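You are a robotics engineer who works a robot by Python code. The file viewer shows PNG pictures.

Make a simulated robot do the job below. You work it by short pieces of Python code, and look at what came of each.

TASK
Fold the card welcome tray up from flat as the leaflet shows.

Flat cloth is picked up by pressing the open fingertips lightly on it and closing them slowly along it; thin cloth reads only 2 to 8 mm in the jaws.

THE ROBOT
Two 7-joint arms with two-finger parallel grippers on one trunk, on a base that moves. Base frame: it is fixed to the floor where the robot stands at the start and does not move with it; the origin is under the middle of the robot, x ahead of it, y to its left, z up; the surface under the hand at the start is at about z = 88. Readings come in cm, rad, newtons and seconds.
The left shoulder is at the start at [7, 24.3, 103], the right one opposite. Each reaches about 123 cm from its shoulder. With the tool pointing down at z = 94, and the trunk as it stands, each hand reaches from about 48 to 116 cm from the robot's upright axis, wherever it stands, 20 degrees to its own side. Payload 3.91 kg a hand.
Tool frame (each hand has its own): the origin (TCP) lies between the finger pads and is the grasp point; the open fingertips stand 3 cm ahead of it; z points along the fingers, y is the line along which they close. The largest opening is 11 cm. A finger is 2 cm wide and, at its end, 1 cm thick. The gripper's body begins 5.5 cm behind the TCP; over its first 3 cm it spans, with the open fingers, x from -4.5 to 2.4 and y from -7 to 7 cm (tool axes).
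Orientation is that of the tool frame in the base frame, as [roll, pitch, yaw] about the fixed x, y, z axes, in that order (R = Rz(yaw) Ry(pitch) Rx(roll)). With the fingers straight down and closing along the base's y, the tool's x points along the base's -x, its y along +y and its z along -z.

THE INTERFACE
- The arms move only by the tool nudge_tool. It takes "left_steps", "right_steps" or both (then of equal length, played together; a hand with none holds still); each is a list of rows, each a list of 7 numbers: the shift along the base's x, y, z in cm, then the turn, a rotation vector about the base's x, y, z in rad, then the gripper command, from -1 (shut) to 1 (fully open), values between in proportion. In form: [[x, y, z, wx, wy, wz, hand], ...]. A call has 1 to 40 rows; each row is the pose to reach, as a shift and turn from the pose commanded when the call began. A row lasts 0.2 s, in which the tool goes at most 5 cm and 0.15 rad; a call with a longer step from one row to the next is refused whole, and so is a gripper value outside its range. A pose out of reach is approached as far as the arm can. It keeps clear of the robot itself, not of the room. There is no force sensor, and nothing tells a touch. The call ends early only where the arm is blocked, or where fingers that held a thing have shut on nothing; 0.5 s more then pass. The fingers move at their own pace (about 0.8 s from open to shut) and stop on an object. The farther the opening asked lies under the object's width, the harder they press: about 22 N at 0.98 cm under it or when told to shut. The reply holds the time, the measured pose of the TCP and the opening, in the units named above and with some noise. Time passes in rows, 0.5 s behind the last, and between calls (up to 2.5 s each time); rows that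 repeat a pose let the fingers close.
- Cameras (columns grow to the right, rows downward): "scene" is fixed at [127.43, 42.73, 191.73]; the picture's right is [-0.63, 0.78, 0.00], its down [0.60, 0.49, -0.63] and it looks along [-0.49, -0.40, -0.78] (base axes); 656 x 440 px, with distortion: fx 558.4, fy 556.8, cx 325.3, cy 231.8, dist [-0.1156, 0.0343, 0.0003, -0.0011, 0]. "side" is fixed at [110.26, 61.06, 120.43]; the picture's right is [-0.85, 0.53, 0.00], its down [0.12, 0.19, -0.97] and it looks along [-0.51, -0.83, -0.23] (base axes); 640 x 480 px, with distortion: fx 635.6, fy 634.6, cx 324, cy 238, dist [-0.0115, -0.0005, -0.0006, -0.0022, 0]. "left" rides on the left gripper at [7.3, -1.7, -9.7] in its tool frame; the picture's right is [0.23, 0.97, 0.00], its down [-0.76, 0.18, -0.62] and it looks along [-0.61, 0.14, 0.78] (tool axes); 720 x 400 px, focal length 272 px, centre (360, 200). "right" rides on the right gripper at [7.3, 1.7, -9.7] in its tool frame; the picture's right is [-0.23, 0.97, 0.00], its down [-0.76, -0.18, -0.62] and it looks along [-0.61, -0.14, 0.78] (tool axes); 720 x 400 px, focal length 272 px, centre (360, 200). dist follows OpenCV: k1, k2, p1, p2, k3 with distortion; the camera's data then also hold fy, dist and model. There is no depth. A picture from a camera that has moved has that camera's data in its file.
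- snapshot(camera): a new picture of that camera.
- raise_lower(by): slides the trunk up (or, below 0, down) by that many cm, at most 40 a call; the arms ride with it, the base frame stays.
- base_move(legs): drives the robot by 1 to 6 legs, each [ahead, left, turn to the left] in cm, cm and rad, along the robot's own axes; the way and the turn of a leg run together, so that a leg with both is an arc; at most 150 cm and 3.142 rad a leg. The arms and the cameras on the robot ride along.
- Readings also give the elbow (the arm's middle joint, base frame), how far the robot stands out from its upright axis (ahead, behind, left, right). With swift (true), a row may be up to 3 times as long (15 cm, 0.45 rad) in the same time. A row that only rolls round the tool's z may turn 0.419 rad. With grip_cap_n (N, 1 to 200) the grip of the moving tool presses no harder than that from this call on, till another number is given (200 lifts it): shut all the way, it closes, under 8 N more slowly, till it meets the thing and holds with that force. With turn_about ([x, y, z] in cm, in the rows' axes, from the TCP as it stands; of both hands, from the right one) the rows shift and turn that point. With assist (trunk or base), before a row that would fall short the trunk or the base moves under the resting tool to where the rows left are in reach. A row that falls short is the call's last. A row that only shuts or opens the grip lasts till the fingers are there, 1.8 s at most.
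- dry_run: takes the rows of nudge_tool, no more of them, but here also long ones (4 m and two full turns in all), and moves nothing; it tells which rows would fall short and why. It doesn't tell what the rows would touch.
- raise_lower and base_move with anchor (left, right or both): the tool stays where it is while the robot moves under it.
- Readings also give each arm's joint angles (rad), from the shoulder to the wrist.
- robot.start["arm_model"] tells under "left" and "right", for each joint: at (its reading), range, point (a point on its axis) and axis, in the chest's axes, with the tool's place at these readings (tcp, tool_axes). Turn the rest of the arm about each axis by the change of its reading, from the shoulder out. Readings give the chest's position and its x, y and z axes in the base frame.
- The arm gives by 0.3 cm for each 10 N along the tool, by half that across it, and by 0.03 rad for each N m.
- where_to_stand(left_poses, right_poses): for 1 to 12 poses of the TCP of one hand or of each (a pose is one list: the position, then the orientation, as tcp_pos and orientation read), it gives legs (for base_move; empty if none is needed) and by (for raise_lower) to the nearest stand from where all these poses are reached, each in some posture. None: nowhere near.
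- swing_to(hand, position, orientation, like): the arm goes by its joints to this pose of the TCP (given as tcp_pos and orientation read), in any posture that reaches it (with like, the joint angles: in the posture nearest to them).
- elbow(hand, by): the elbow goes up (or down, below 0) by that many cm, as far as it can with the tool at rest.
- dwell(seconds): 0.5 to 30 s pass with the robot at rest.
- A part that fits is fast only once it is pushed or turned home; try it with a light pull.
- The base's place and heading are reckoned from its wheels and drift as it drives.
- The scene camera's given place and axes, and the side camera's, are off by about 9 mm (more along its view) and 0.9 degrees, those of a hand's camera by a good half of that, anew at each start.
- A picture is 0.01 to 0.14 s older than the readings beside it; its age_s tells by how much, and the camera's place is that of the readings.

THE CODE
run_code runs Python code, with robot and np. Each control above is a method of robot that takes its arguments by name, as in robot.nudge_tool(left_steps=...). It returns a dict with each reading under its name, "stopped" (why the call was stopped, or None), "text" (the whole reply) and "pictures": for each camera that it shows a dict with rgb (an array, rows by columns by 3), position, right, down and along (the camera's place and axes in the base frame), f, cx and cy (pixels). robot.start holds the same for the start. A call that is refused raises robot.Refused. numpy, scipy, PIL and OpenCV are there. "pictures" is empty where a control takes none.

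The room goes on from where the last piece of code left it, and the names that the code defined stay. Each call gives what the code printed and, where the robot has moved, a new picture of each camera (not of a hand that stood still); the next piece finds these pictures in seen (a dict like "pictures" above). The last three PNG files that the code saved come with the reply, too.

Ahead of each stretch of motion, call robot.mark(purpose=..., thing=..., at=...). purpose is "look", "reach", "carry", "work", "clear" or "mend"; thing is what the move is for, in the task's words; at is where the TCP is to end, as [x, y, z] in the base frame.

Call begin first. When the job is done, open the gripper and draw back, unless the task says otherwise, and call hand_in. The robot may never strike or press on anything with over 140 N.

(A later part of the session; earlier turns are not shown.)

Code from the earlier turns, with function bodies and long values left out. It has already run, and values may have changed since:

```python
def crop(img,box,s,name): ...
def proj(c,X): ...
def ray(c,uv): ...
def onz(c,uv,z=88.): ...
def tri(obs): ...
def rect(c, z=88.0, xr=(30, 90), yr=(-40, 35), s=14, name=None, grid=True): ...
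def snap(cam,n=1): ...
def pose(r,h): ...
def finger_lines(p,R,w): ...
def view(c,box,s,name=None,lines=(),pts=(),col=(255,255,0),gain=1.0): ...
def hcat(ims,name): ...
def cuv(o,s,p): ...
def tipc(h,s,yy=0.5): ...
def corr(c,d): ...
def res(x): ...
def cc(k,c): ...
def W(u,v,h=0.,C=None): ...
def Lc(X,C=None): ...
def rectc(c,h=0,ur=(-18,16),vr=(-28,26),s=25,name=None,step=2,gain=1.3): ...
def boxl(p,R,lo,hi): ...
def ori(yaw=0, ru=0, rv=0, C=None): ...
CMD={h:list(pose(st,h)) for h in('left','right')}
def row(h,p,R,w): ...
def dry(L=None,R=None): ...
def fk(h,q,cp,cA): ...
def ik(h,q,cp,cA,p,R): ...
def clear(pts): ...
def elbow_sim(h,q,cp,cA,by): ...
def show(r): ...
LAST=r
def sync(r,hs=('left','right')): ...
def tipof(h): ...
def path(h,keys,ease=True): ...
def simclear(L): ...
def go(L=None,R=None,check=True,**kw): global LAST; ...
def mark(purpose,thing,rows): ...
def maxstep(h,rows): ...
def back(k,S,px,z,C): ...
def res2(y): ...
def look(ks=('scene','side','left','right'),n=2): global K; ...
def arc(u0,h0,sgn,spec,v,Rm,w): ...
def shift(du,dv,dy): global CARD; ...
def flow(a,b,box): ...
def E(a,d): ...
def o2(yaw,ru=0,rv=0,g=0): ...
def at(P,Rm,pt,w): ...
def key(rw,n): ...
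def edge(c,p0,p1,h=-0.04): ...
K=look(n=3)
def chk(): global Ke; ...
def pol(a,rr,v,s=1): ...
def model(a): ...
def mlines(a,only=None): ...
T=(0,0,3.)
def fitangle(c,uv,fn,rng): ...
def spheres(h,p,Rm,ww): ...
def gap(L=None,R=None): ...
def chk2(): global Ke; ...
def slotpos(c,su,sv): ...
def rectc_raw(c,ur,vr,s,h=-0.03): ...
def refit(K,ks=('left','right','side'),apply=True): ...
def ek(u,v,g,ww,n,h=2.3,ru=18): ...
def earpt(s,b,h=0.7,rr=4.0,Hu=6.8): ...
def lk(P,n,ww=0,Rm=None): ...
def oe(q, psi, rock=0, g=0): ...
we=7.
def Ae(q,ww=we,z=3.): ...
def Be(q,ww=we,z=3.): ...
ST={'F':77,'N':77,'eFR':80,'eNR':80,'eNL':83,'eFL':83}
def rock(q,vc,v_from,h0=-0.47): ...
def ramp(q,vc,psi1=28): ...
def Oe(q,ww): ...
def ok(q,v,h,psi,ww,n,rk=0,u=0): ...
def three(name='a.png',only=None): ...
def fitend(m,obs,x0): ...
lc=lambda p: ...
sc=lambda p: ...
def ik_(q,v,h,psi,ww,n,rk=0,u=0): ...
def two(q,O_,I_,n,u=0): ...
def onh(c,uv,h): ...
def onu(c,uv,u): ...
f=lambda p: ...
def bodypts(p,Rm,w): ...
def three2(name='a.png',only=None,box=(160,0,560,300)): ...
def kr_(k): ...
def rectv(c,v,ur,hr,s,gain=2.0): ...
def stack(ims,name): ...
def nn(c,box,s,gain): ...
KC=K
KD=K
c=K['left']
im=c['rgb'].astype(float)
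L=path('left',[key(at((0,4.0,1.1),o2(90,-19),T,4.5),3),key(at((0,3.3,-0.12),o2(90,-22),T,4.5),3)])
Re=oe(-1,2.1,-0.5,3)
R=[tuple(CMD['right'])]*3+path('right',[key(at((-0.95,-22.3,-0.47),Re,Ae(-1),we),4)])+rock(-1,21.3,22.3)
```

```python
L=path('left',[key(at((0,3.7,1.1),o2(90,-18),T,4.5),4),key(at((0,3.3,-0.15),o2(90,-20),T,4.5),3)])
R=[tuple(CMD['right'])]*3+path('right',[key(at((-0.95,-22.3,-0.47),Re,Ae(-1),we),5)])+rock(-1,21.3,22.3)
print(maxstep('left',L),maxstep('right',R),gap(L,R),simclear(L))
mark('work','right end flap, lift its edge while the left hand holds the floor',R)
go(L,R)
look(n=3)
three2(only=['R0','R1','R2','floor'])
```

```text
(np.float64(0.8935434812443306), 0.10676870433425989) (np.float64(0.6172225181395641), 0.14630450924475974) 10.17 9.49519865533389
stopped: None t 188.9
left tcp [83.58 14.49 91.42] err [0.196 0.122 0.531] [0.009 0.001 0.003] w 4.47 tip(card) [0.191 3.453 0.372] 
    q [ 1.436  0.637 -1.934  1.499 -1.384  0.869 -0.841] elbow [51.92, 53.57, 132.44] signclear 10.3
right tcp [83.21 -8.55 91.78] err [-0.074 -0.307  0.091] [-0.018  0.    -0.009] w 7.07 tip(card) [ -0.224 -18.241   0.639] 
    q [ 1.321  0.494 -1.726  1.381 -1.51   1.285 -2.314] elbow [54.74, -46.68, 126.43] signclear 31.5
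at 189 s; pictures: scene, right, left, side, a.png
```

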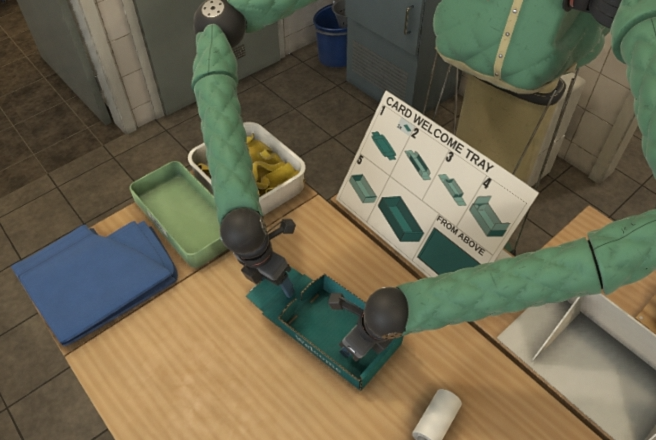

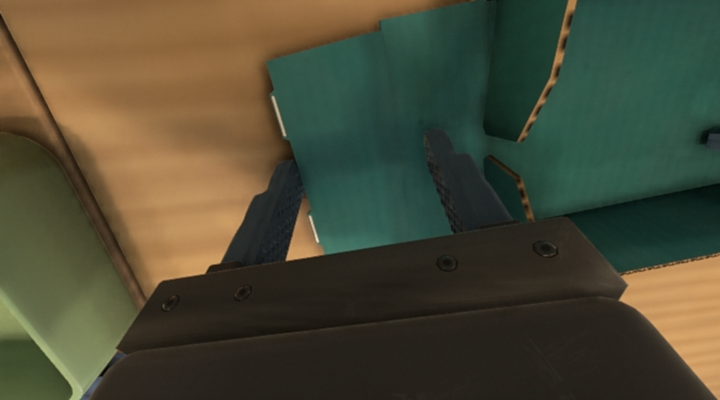

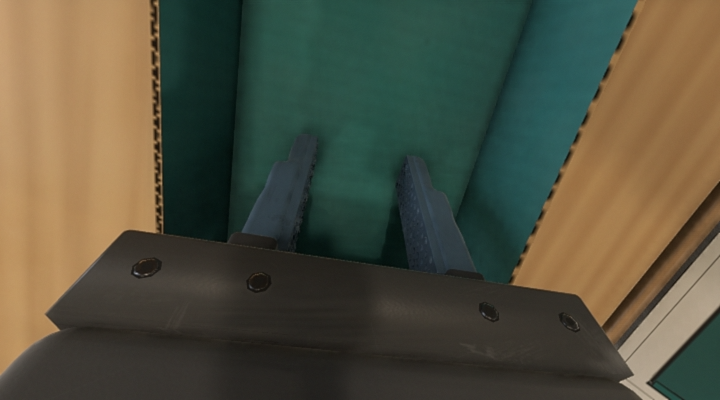

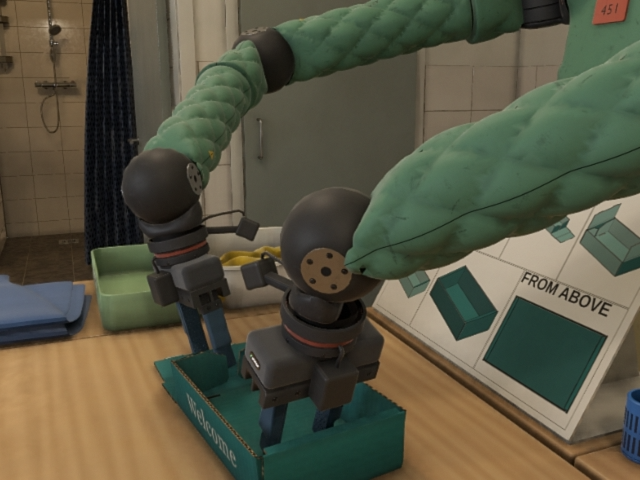

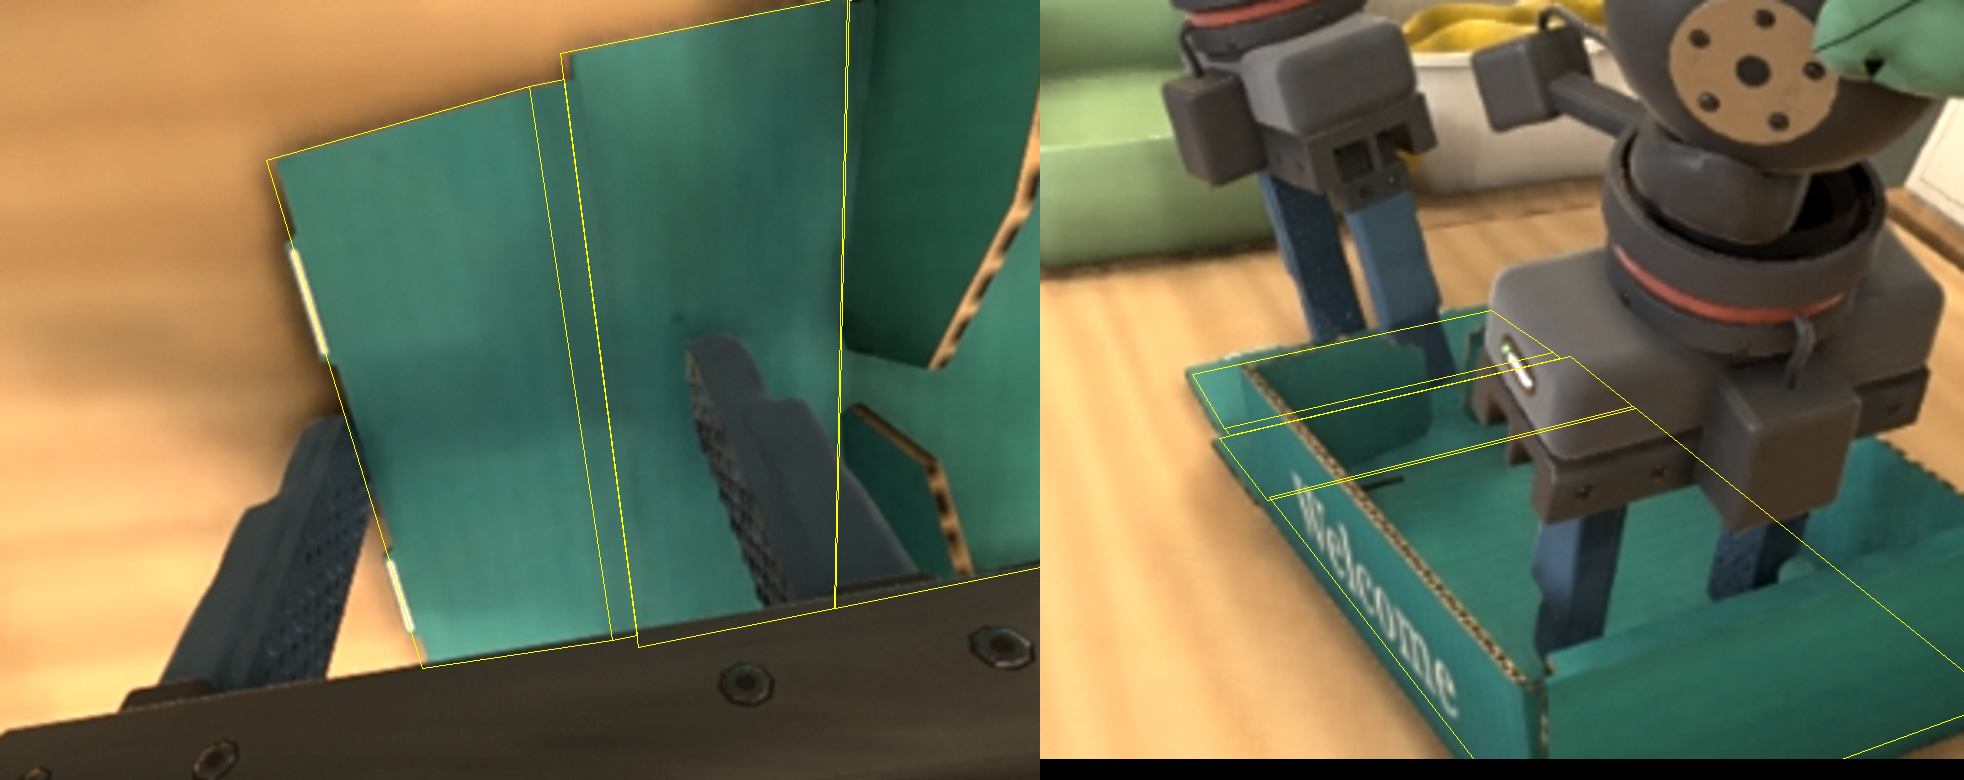

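```python
R=ramp(-1,21.3)
print(maxstep('right',R))
mark('work','right end flap',R)
go(None,R)
look(n=3)
three2(only=['floor'])
```

```text
(np.float64(0.6397871240727527), 0.09627236154000725)
stopped: None t 191.4
left tcp [83.58 14.5  91.42] err [0.196 0.132 0.531] [0.009 0.001 0.001] w 4.47 tip(card) [0.189 3.463 0.372] 
    q [ 1.435  0.637 -1.934  1.499 -1.384  0.869 -0.843] elbow [52.12, 53.44, 132.14] signclear 10.2
right tcp [83.38 -7.43 95.65] err [0.041 0.098 0.122] [-0.007  0.001 -0.002] w 6.92 tip(card) [ -0.133 -16.132   4.821] 
    q [ 1.236  0.579 -1.553  1.417 -1.326  1.173 -2.506] elbow [51.38, -50.83, 124.07] signclear 32.8
at 191 s; pictures: scene, right, side, a.png
```

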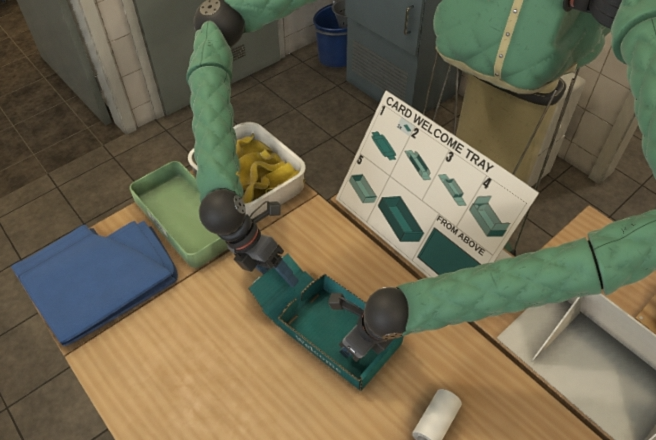

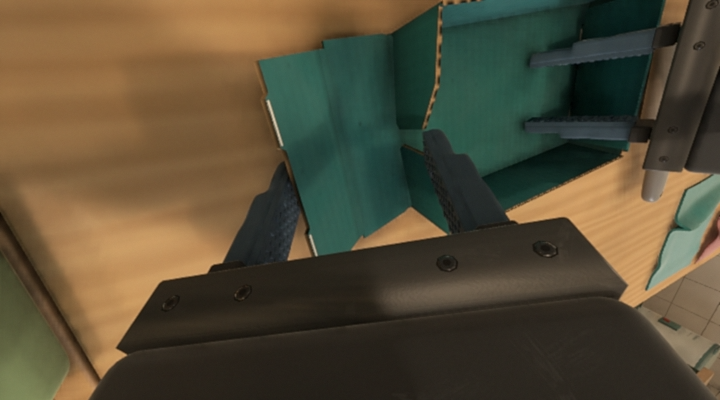

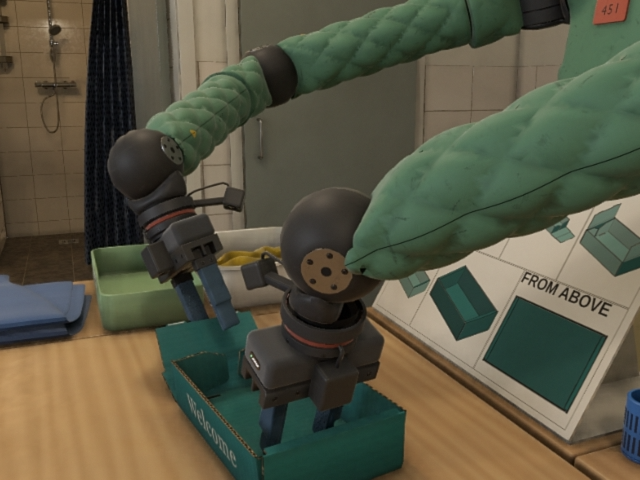

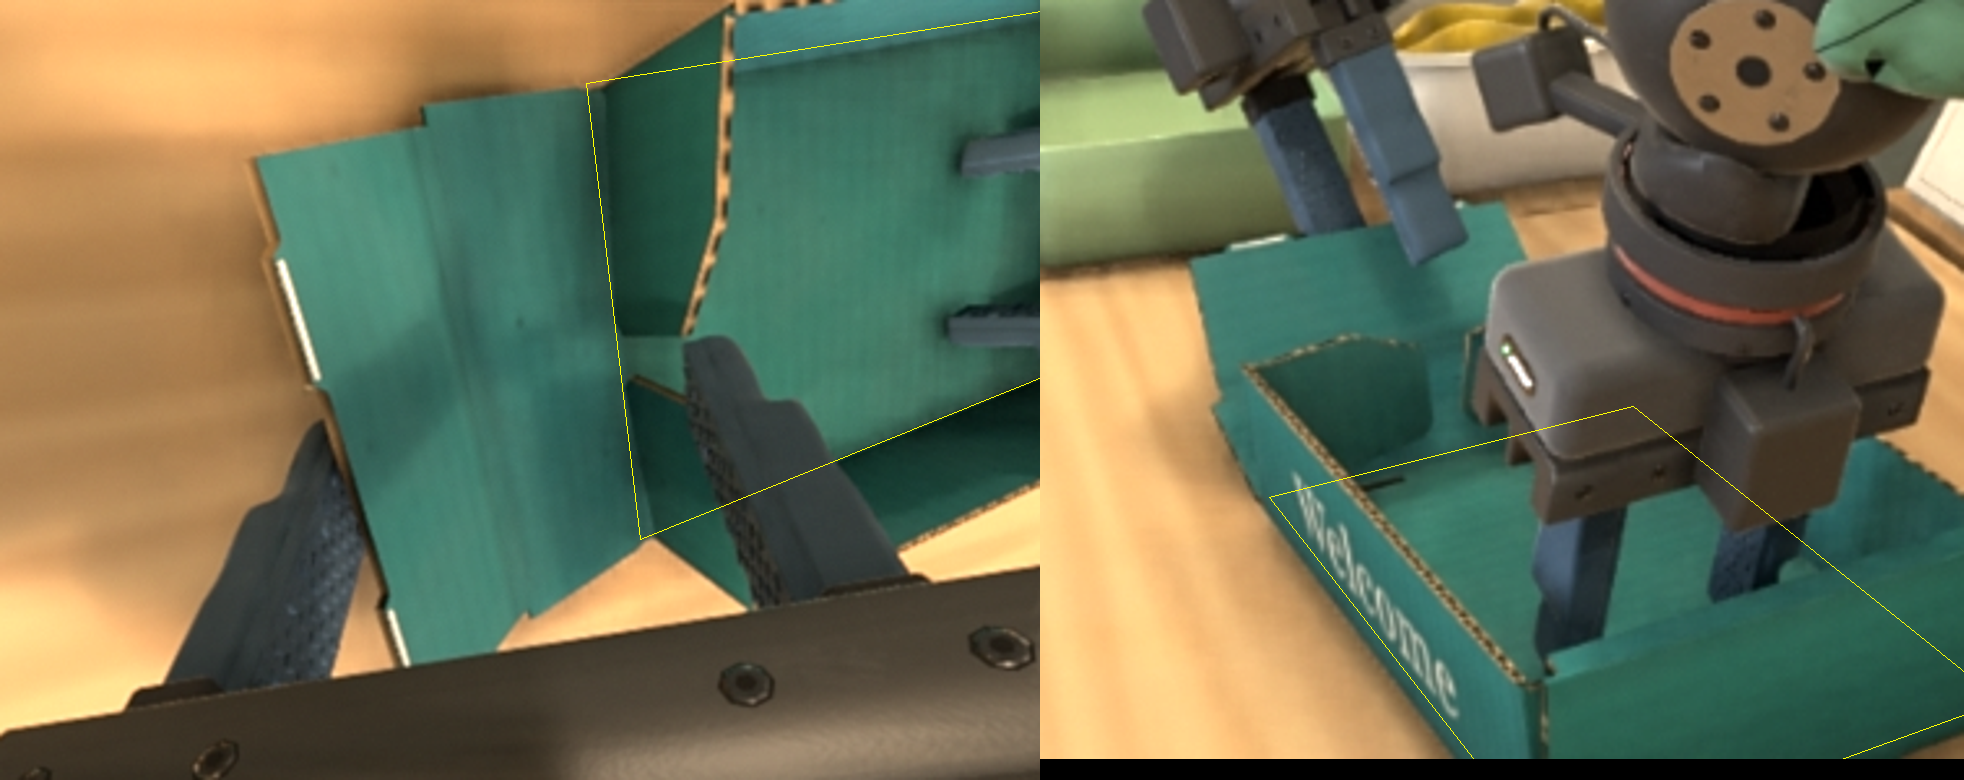

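```python
pr=lambda x,y:np.array([x/2.6+160-.5,y/2.6-.5]); ps=lambda x,y:np.array([(x-1040)/3.3+110-.5,y/3.3+250-.5])
print(onh(K['right'],pr(596,88),-0.05),onh(K['right'],pr(650,540),-0.05))
ST['R']=fitend('R',[(K['right'],0,2,pr(423,105)),(K['right'],0,1,pr(530,617)),(K['right'],2,2,pr(253,159)),(K['side'],2,1,ps(1190,260)),(K['side'],2,2,ps(1503,203)),(K['side'],0,1,ps(1213,405))],[15,12,12])
p,R_,w=pose(LAST,'right'); print(Lc(p+R_@np.array(Oe(-1,w))))
view(K['right'],(500,0,720,200),7,'b.png',gain=2.5)
```

```text
[ -6.549 -10.493  -0.05 ] [  6.857 -10.415  -0.05 ]
[15.751 13.221 13.665  0.151  0.183] [-0.   0.7 -0.1  0.2 -0.2 -0.   1.2 -0.1  0.1 -0.4  0.8 -0.1 -0.   0.8  0.9]
B [-15.901   1.359] C [-16.47    1.674] tip [-20.185   5.094]
[  0.019 -19.194   3.218]
at 191 s; pictures: b.png
```

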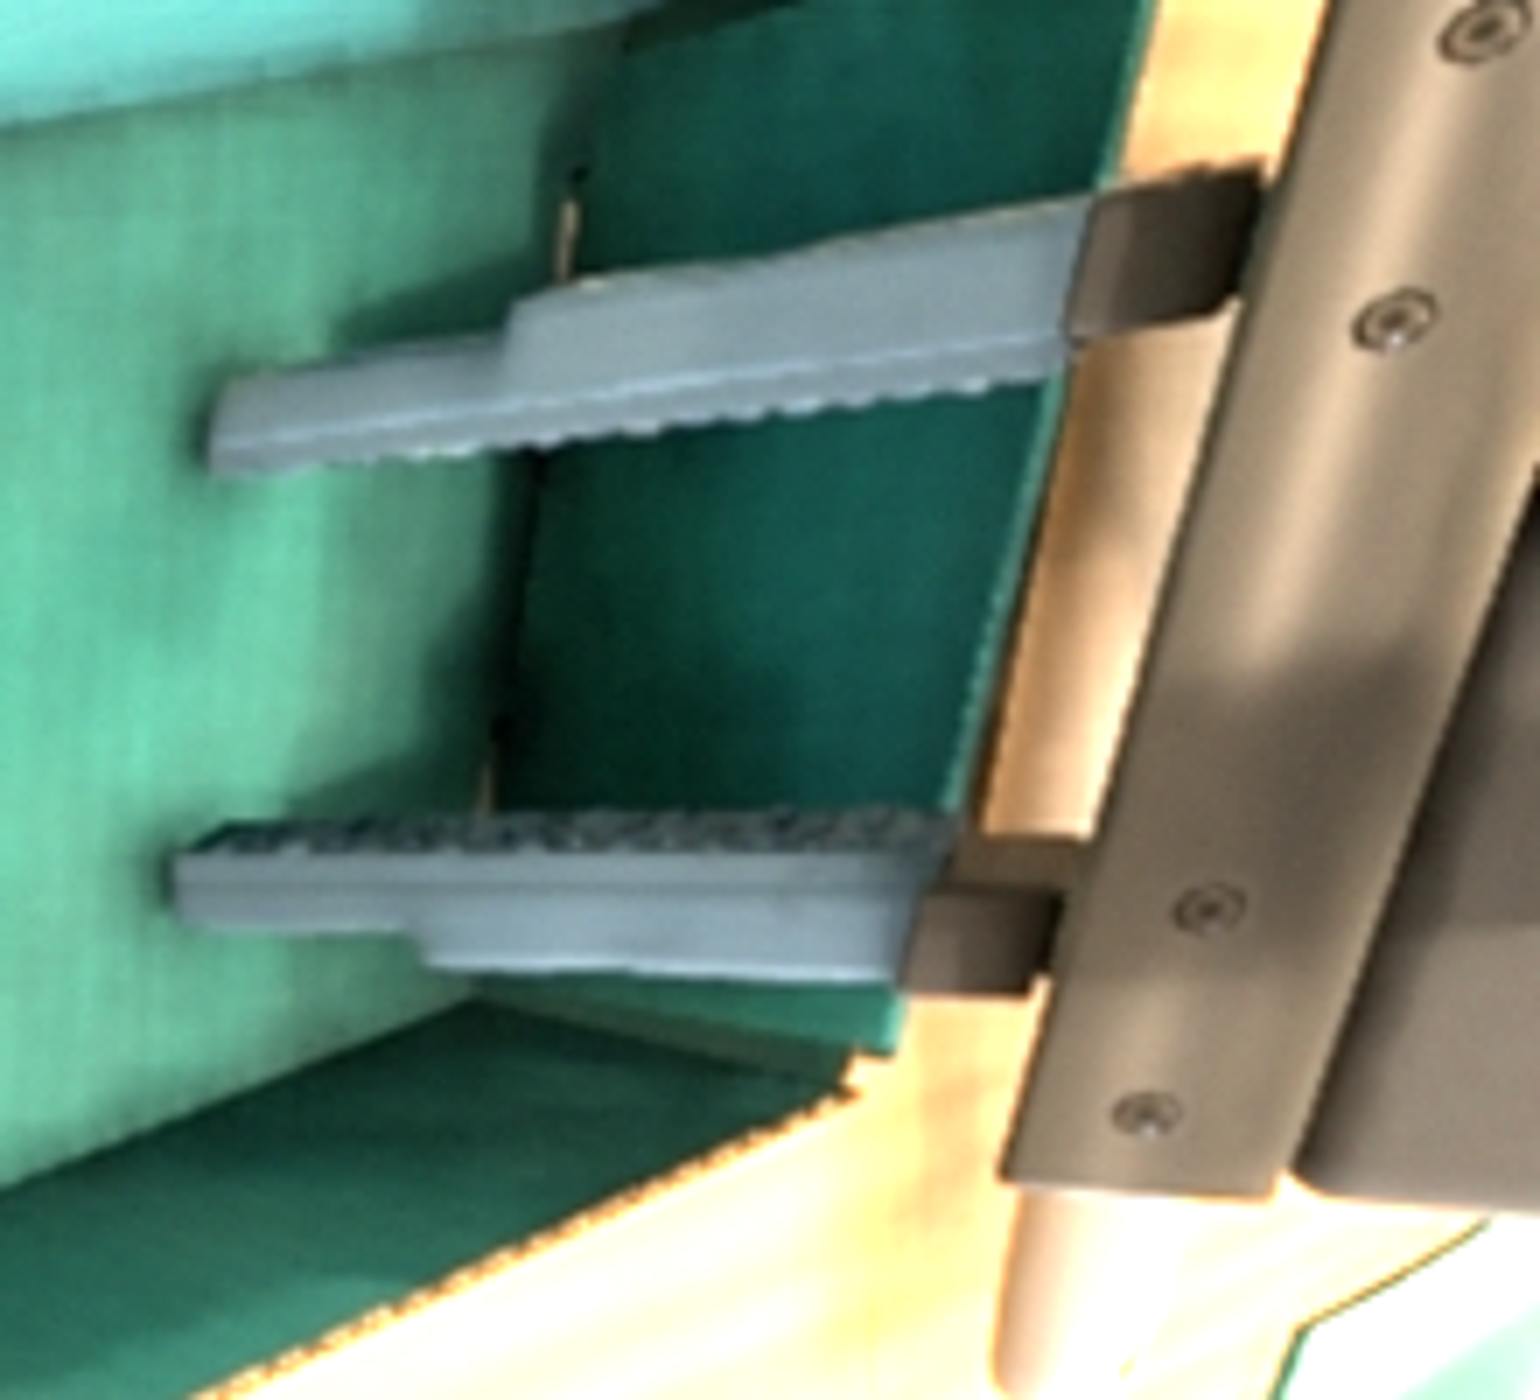

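```python
shift(0.15,0.2,0); q=-1
R=path('right',[ok(q,17.25,4.05,28,7,3,6),ok(q,15.25,5.9,28,6.2,3,1),ok(q,12.6,6.75,28,4.9,3),ok(q,10.9,6.45,27,4.4,3),ok(q,10.25,6.15,26,4.2,2)])
print(maxstep('right',R),gap(None,R))
mark('work','right end wall, up and over the ears',R)
go(None,R)
look(n=3)
ST['R']=(72,48,48)
three2(only=['R0','R1','R2'])
```

```text
(np.float64(1.0037258902025252), 0.051413796003049385) 5.15
stopped: None t 194.8
left tcp [83.58 14.49 91.42] err [0.196 0.122 0.531] [0.007 0.    0.   ] w 4.47 tip(card) [0.042 3.247 0.374] 
    q [ 1.447  0.634 -1.95   1.499 -1.37   0.86  -0.848] elbow [52.07, 53.66, 132.38] signclear 10.3
right tcp [83.28  0.62 98.25] err [0.071 0.056 0.263] [-0.002  0.     0.002] w 4.29 tip(card) [ 0.067 -8.311  7.331] 
    q [ 1.3    0.522 -1.614  1.531 -1.553  0.997 -2.182] elbow [53.88, -48.12, 126.1] signclear 31.9
at 195 s; pictures: scene, right, side, a.png
```

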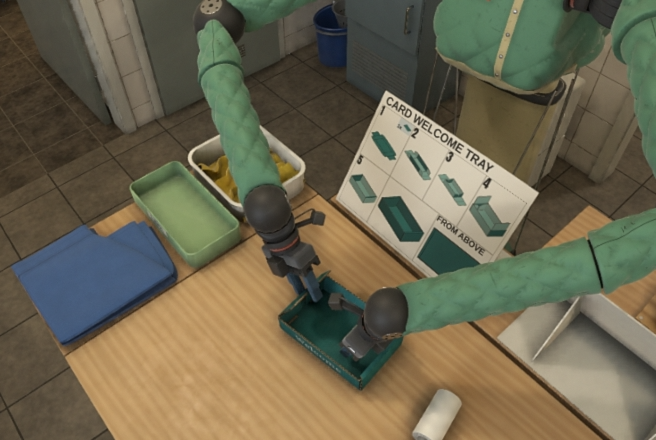

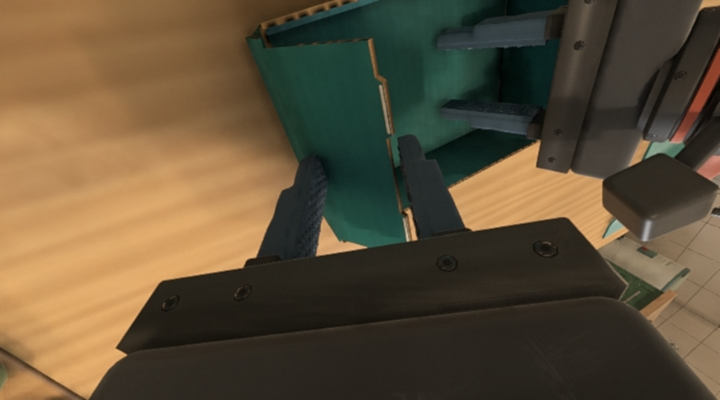

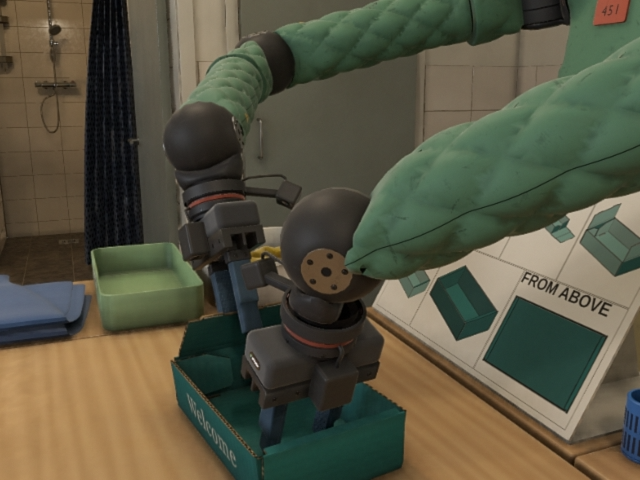

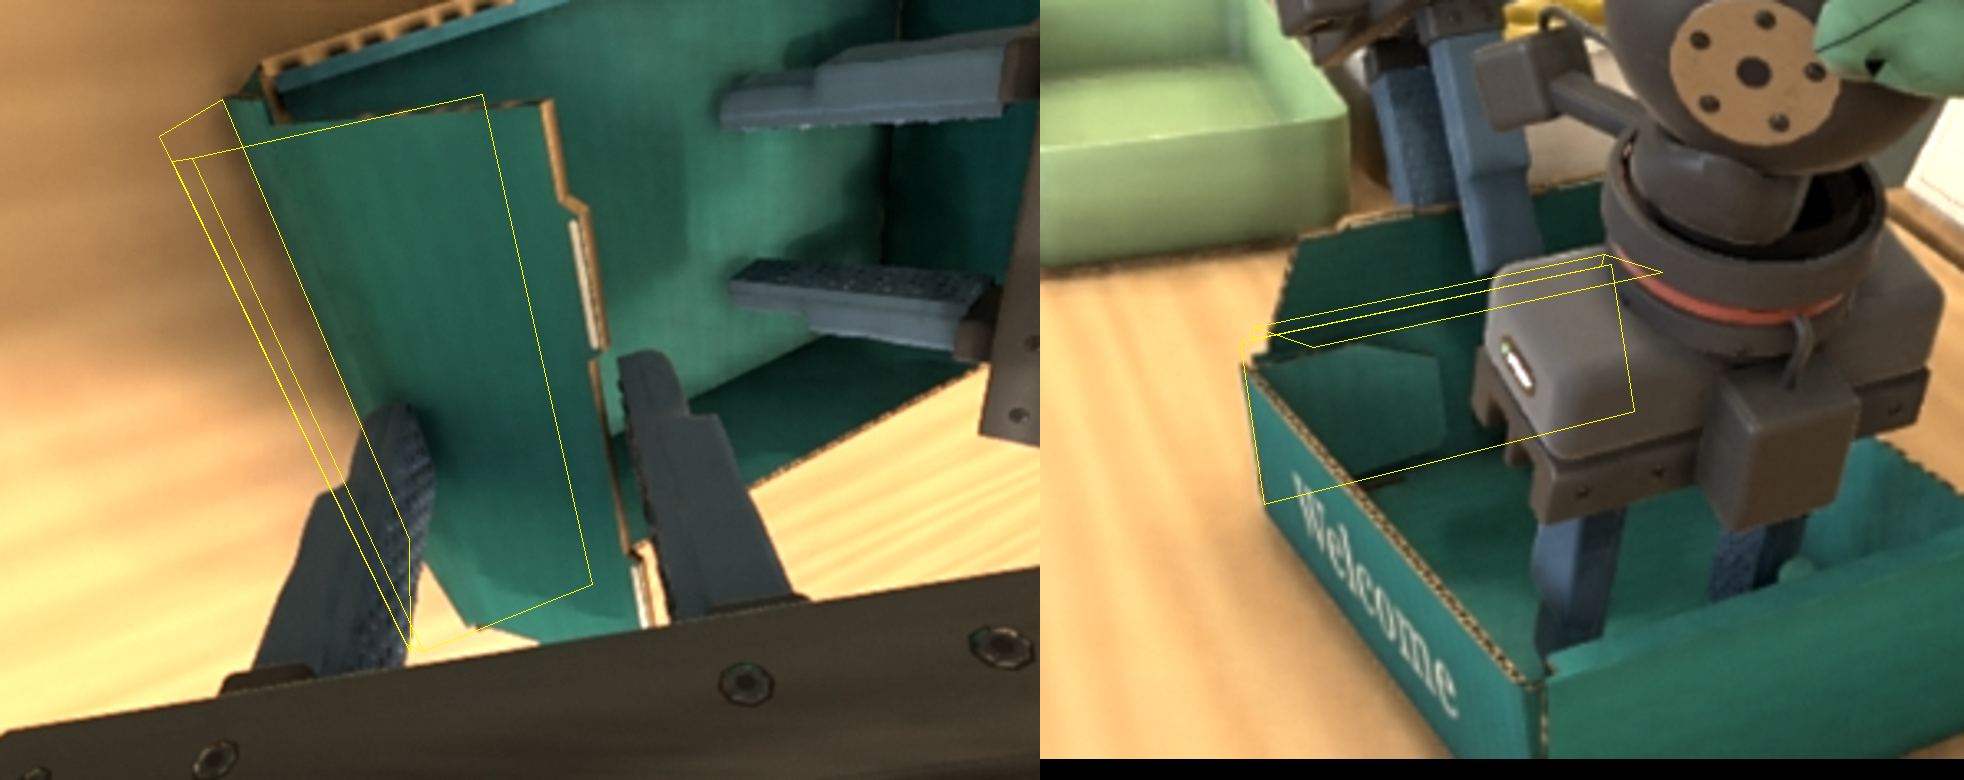

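```python
ST['R']=fitend('R',[(K['right'],0,2,pr(230,98)),(K['right'],0,1,pr(470,627)),(K['right'],2,2,pr(546,102)),(K['side'],2,1,ps(1297,238)),(K['side'],0,1,ps(1252,357))],[88,25,25])
p,R_,w=pose(LAST,'right'); print(Lc(p+R_@np.array(Oe(-1,w))),Lc(p+R_@np.array(Oe(1,w))))
three2(only=['R0','R1','R2'])
```

```text
[88.721 22.736 15.937 -0.13  -0.038] [ 4.7  1.6 -4.2  1.9 -2.  -0.9  3.1  1.1  1.9 -2.1  0.7 -0.7 -0.2]
B [-10.918   5.219] C [-10.681   5.824] tip [-7.614  9.836]
[  0.071 -10.241   6.395] [ 0.064 -6.381  8.267]
at 195 s; pictures: a.png
```

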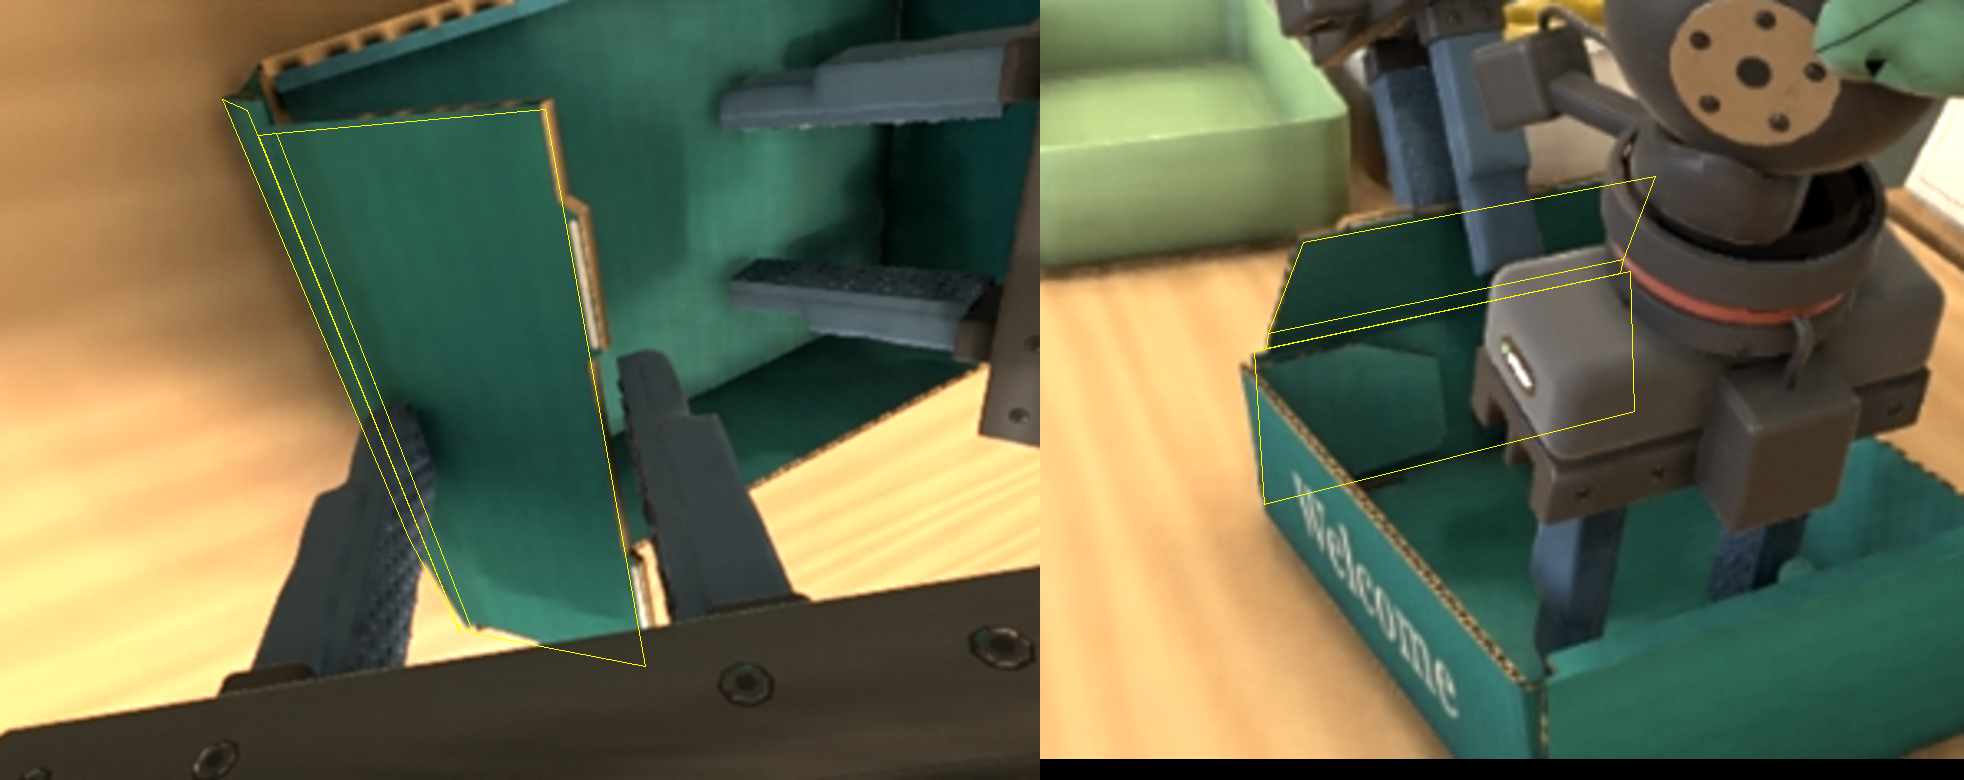

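```python
R=path('right',[ok(q,9.35,6.65,28,4.7,3),ok(q,8.5,6.3,28,4.2,3)])
print(maxstep('right',R),gap(None,R))
mark('work','right inner wall, over the ears',R)
go(None,R)
look(n=3)
ST['R']=(90,40,35)
three2(only=['R0','R1','R2'])
```

```text
(np.float64(0.5192242666686672), 0.016806874278463946) 4.0
stopped: None t 196.2
left tcp [83.58 14.49 91.42] err [0.196 0.122 0.531] [ 0.006  0.    -0.002] w 4.47 tip(card) [0.039 3.244 0.375] 
    q [ 1.447  0.634 -1.95   1.499 -1.37   0.86  -0.848] elbow [52.07, 53.66, 132.38] signclear 10.3
right tcp [83.21  2.16 98.4 ] err [-0.037 -0.027  0.245] [-0.006 -0.002 -0.003] w 4.27 tip(card) [-0.027 -6.69   7.523] 
    q [ 1.288  0.506 -1.602  1.525 -1.55   0.976 -2.176] elbow [54.28, -47.32, 125.61] signclear 31.4
at 196 s; pictures: scene, right, side, a.png
```

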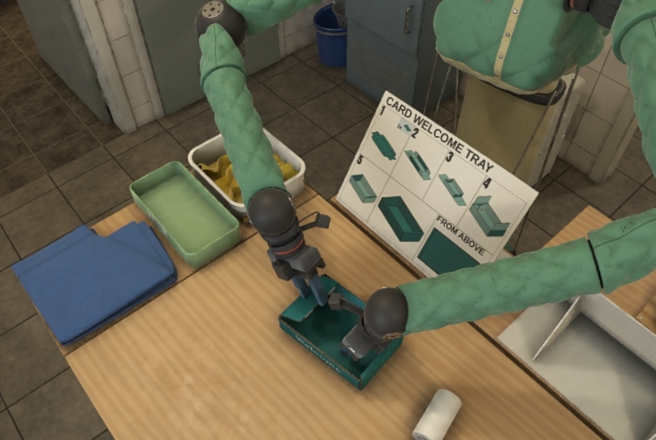

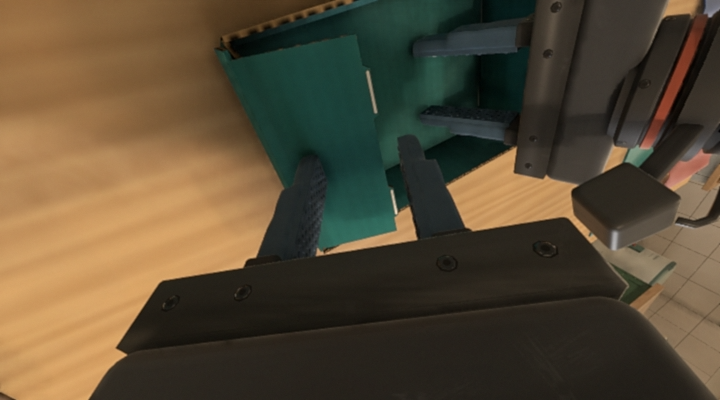

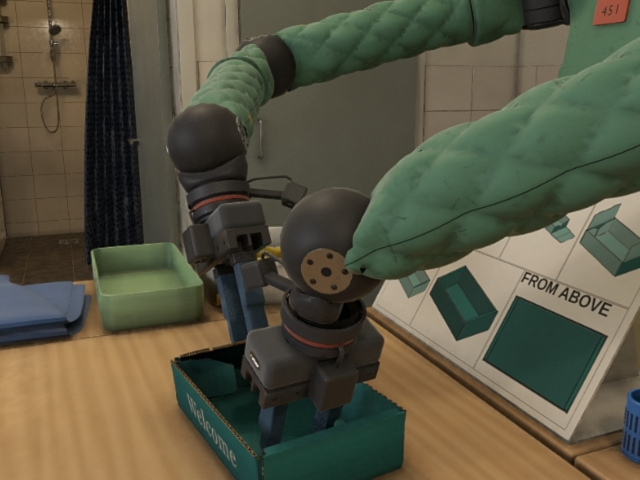

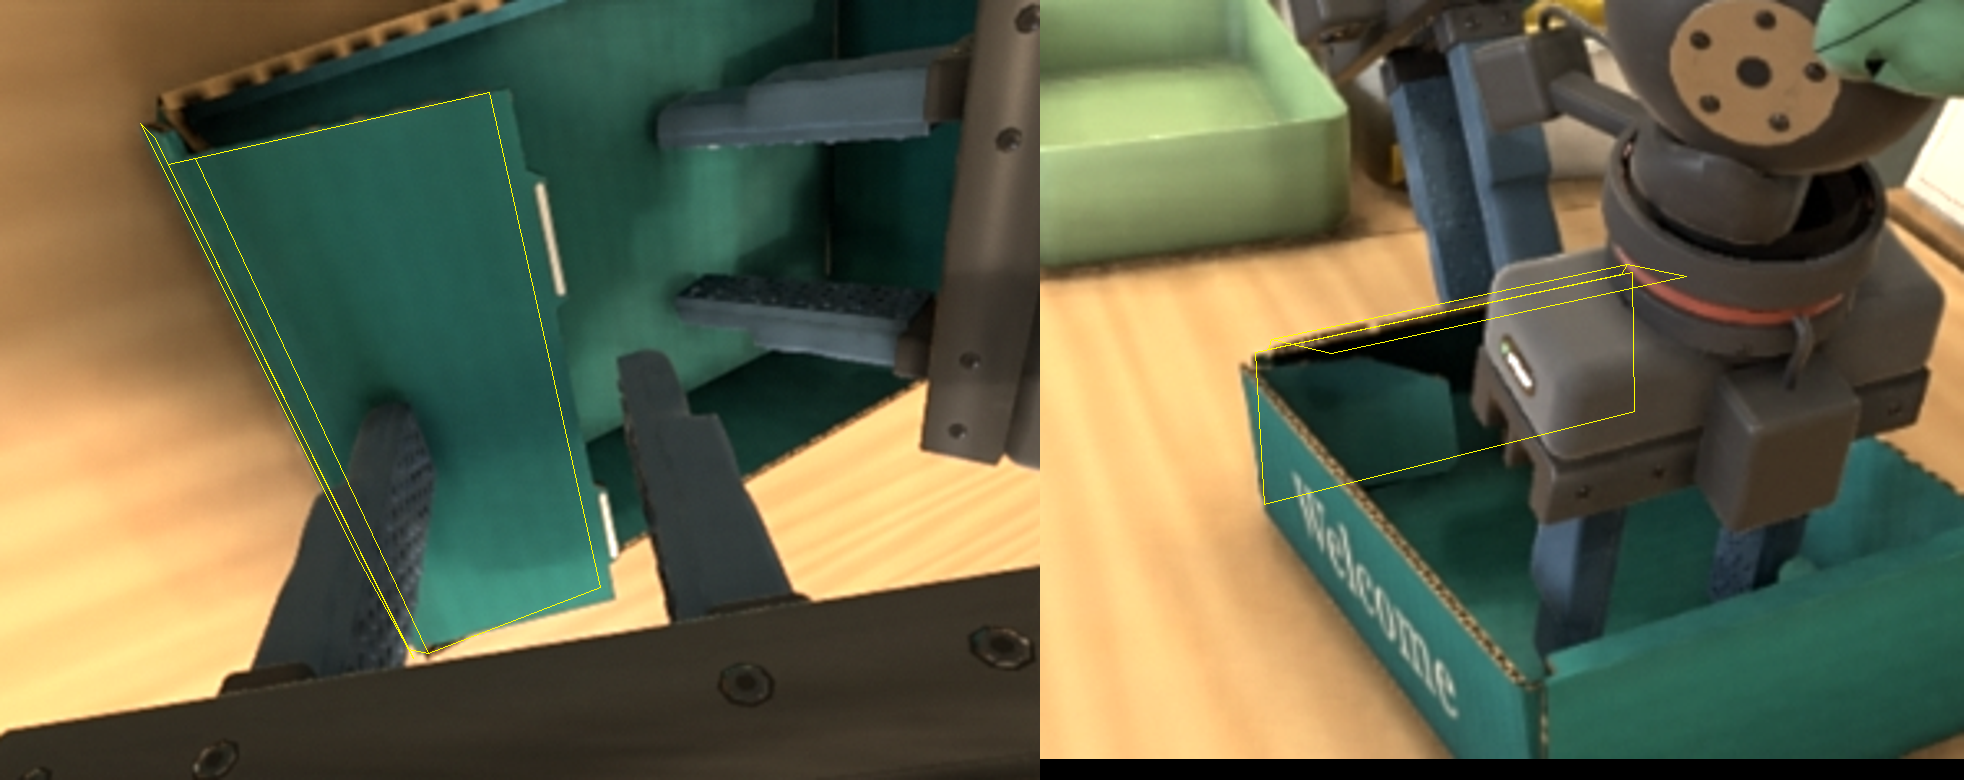

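```python
ST['R']=fitend('R',[(K['right'],0,2,pr(150,125)),(K['right'],2,1,pr(613,598)),(K['right'],2,2,pr(512,92)),(K['side'],2,1,ps(1327,330)),(K['side'],0,1,ps(1255,358))],[90,38,33])
p,R_,w=pose(LAST,'right'); print(Lc(p+R_@np.array(Oe(-1,w))),Lc(p+R_@np.array(Oe(1,w))))
R=path('right',[ok(q,8.5,6.15,28,1.7,4),ik_(q,7.0,6.45,6,1.8,4),ik_(q,7.0,6.45,5,4.9,3),two(q,(11.2,4.05),(7.0,6.45),5)])
print(maxstep('right',R),gap(None,R),[gap(None,[r]) for r in R])
```

```text
[92.106 41.311 22.737 -0.098 -0.053] [ 4.1  1.6 -0.7  1.1 -4.  -1.6  1.7 -0.1  1.6 -1.4  1.9 -0.5 -0.3]
B [-10.605   5.216] C [-10.159   5.689] tip [-5.54  7.73]
[-0.03  -8.581  6.532] [-0.023 -4.799  8.513]
(np.float64(0.7110380720818523), 0.1313326084659963) 0.7 [4.11, 4.36, 4.64, 4.79, 4.2, 2.82, 1.39, 0.7, 0.97, 1.55, 1.87, 2.3, 3.37, 4.66, 5.74, 6.19]
at 196 s; pictures: none, as the robot has not moved
```

```python
R=path('right',[ok(q,8.55,6.05,28,3.3,2),ok(q,8.6,6.0,24,1.8,2),ik_(q,7.05,6.4,8,2.0,4),ik_(q,7.05,6.4,7,5.3,4)])
print(maxstep('right',R),gap(None,R))
assert gap(None,R)>1
mark('work','right inner wall',R)
go(None,R)
look(n=3)
ST['R']=(90,45,32)
three2(only=['R0','R1','R2'])
```

```text
(np.float64(0.5435586222562864), 0.09062145475428536) 1.18
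stopped: None t 198.9
left tcp [83.59 14.49 91.42] err [0.206 0.122 0.531] [ 0.005  0.    -0.002] w 4.47 tip(card) [0.049 3.241 0.376] 
    q [ 1.447  0.634 -1.95   1.499 -1.372  0.859 -0.848] elbow [52.07, 53.66, 132.38] signclear 10.4
right tcp [83.03  0.36 97.46] err [-0.17   0.164  0.185] [ 0.005 -0.002 -0.003] w 5.31 tip(card) [-0.167 -9.504  6.264] 
    q [ 1.4    0.431 -1.749  1.499 -1.663  1.192 -2.03 ] elbow [56.88, -43.64, 130.3] signclear 31.0
at 199 s; pictures: scene, right, side, a.png
```

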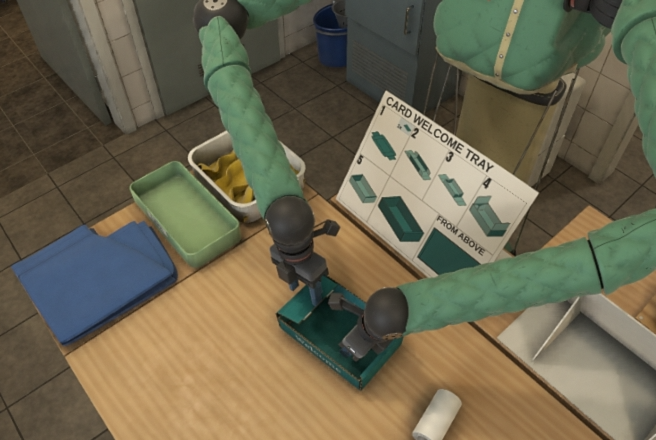

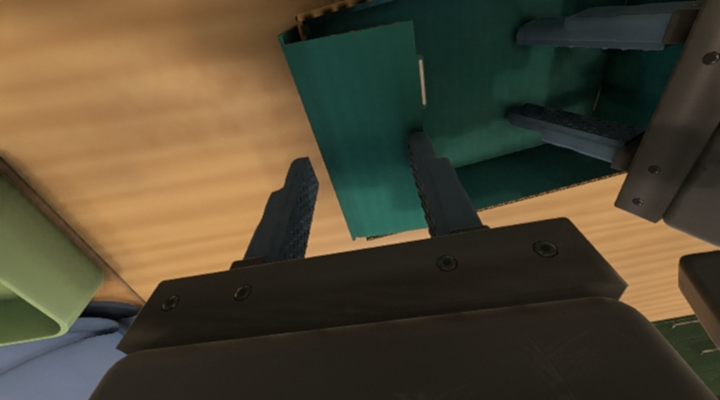

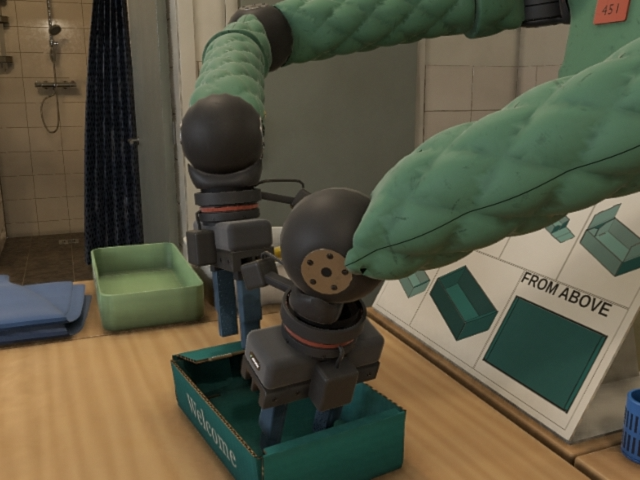

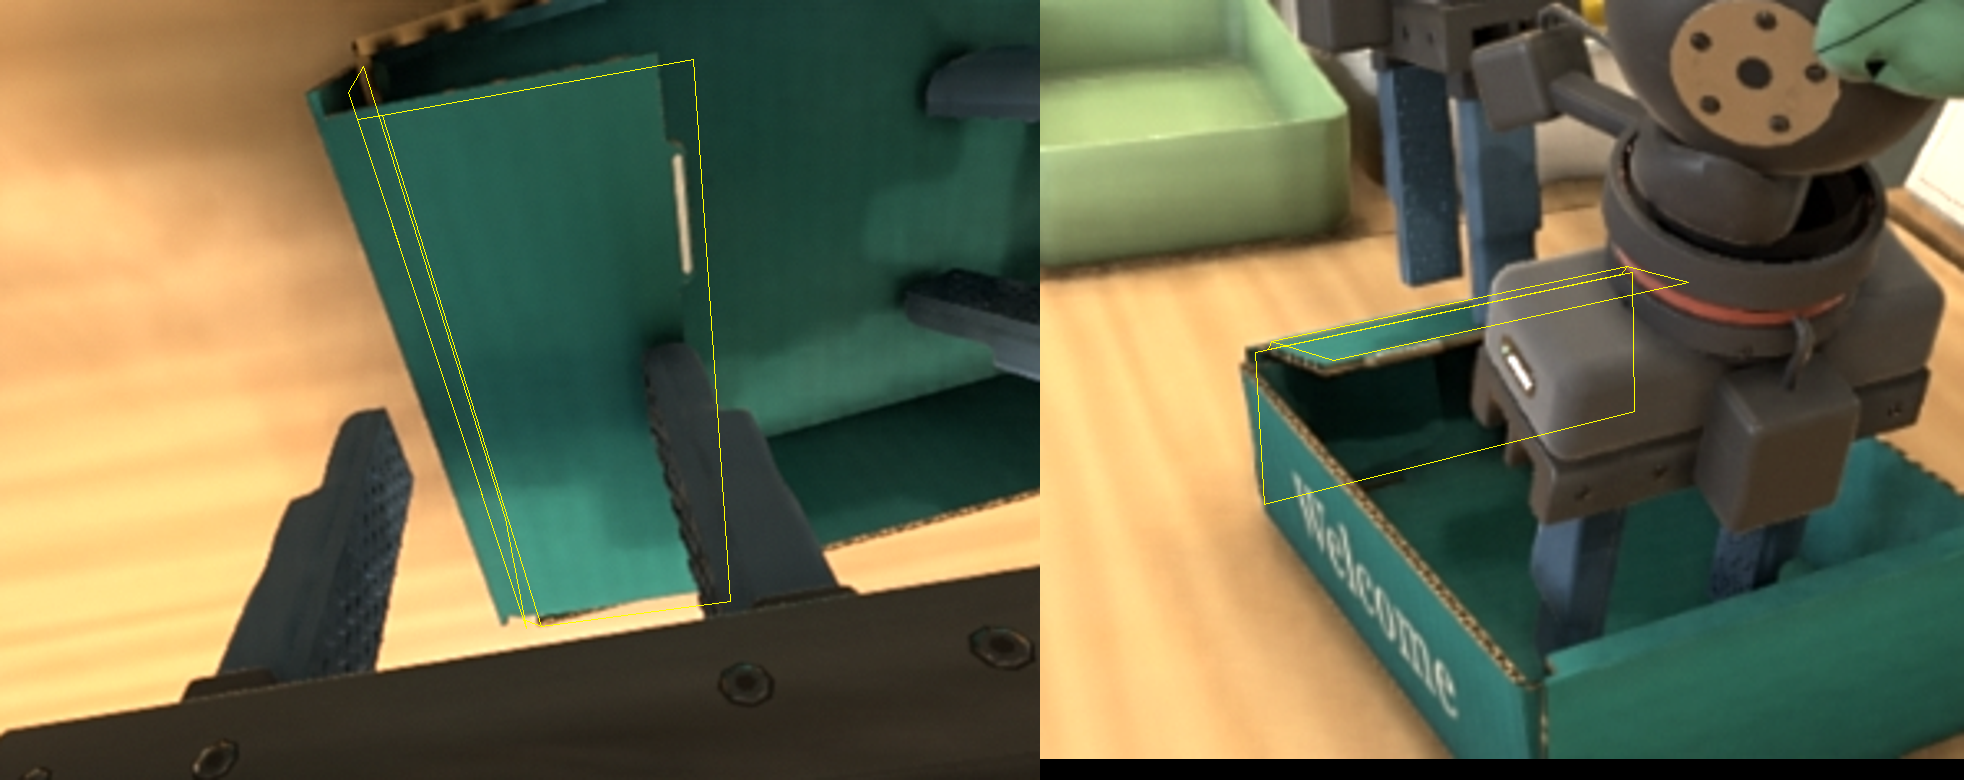

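```python
ST['R']=fitend('R',[(K['right'],0,2,pr(318,93)),(K['right'],0,1,pr(508,622)),(K['right'],2,2,pr(657,54)),(K['side'],2,1,ps(1326,372)),(K['side'],0,1,ps(1247,349))],[85,48,38])
p,R_,w=pose(LAST,'right'); print(Lc(p+R_@np.array(Oe(-1,w))),Lc(p+R_@np.array(Oe(1,w))))
print(onh(K['right'],pr(360,45),5.1))
```

```text
[83.611 46.728 42.857 -0.119  0.108] [ 0.3 -0.1  0.4  2.8 -0.5  0.8  2.  -0.1  2.4 -0.5  0.4 -0.6  0.5]
B [-11.39    5.187] C [-10.969   5.683] tip [-5.955  6.281]
[ -0.174 -12.138   5.927] [-0.159 -6.871  6.602]
[ -7.334 -10.385   5.1  ]
at 199 s; pictures: none, as the robot has not moved
```

```python
R=path('right',[two(q,(11.85,4.6),(7.1,6.3),3),two(q,(10.95,4.3),(7.25,5.65),3),two(q,(10.95,3.9),(7.45,4.25),3),two(q,(10.95,3.2),(8.2,3.2),3),two(q,(10.95,2.72),(9.25,2.72),3),two(q,(10.78,2.7),(10.22,2.7),4)])
print(maxstep('right',R),gap(None,R))
assert gap(None,R)>1
mark('work','right inner wall, rolled down over the ears',R)
go(None,R)
look(n=4)
ST['R']=(90,80,100)
three2(only=['sR1','sR-1'])
view(K['right'],(280,0,480,180),7,'b.png',gain=2.4)
```

```text
(np.float64(0.40581001323595994), 0.10990119232963594) 0.97
Traceback (most recent call last):
  File "code103", line 4, in <module>
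    assert gap(None,R)>1
           ^^^^^^^^^^^^^
AssertionError
at 199 s; pictures: none, as the robot has not moved
```

```python
R=path('right',[two(q,(11.85,4.6),(7.1,6.3),3),two(q,(10.95,4.3),(7.25,5.65),3),two(q,(10.95,3.75),(7.45,4.25),3),two(q,(10.95,3.05),(8.2,3.2),3),two(q,(10.95,2.7),(9.25,2.73),3),two(q,(10.78,2.7),(10.22,2.7),4)])
print(maxstep('right',R),gap(None,R))
assert gap(None,R)>1
mark('work','right inner wall, rolled down over the ears',R)
go(None,R)
look(n=4)
ST['R']=(90,80,100)
three2(only=['sR1','sR-1'])
view(K['right'],(280,0,480,180),7,'b.png',gain=2.4)
```

```text
(np.float64(0.40581001323595994), 0.10576800052027566) 1.55
stopped: None t 202.8
left tcp [83.59 14.49 91.42] err [0.206 0.122 0.531] [ 0.002  0.001 -0.002] w 4.47 tip(card) [0.046 3.233 0.379] 
    q [ 1.445  0.632 -1.95   1.497 -1.368  0.859 -0.85 ] elbow [52.07, 53.66, 132.38] signclear 10.3
right tcp [83.29 -0.02 94.54] err [0.101 0.238 0.62 ] [ 0.014 -0.001 -0.004] w 1.6 tip(card) [  0.098 -10.219   3.32 ] 
    q [ 1.395  0.384 -1.796  1.449 -1.709  1.248 -2.011] elbow [57.65, -40.81, 129.63] signclear 29.7
at 203 s; pictures: scene, right, side, a.png, b.png
```

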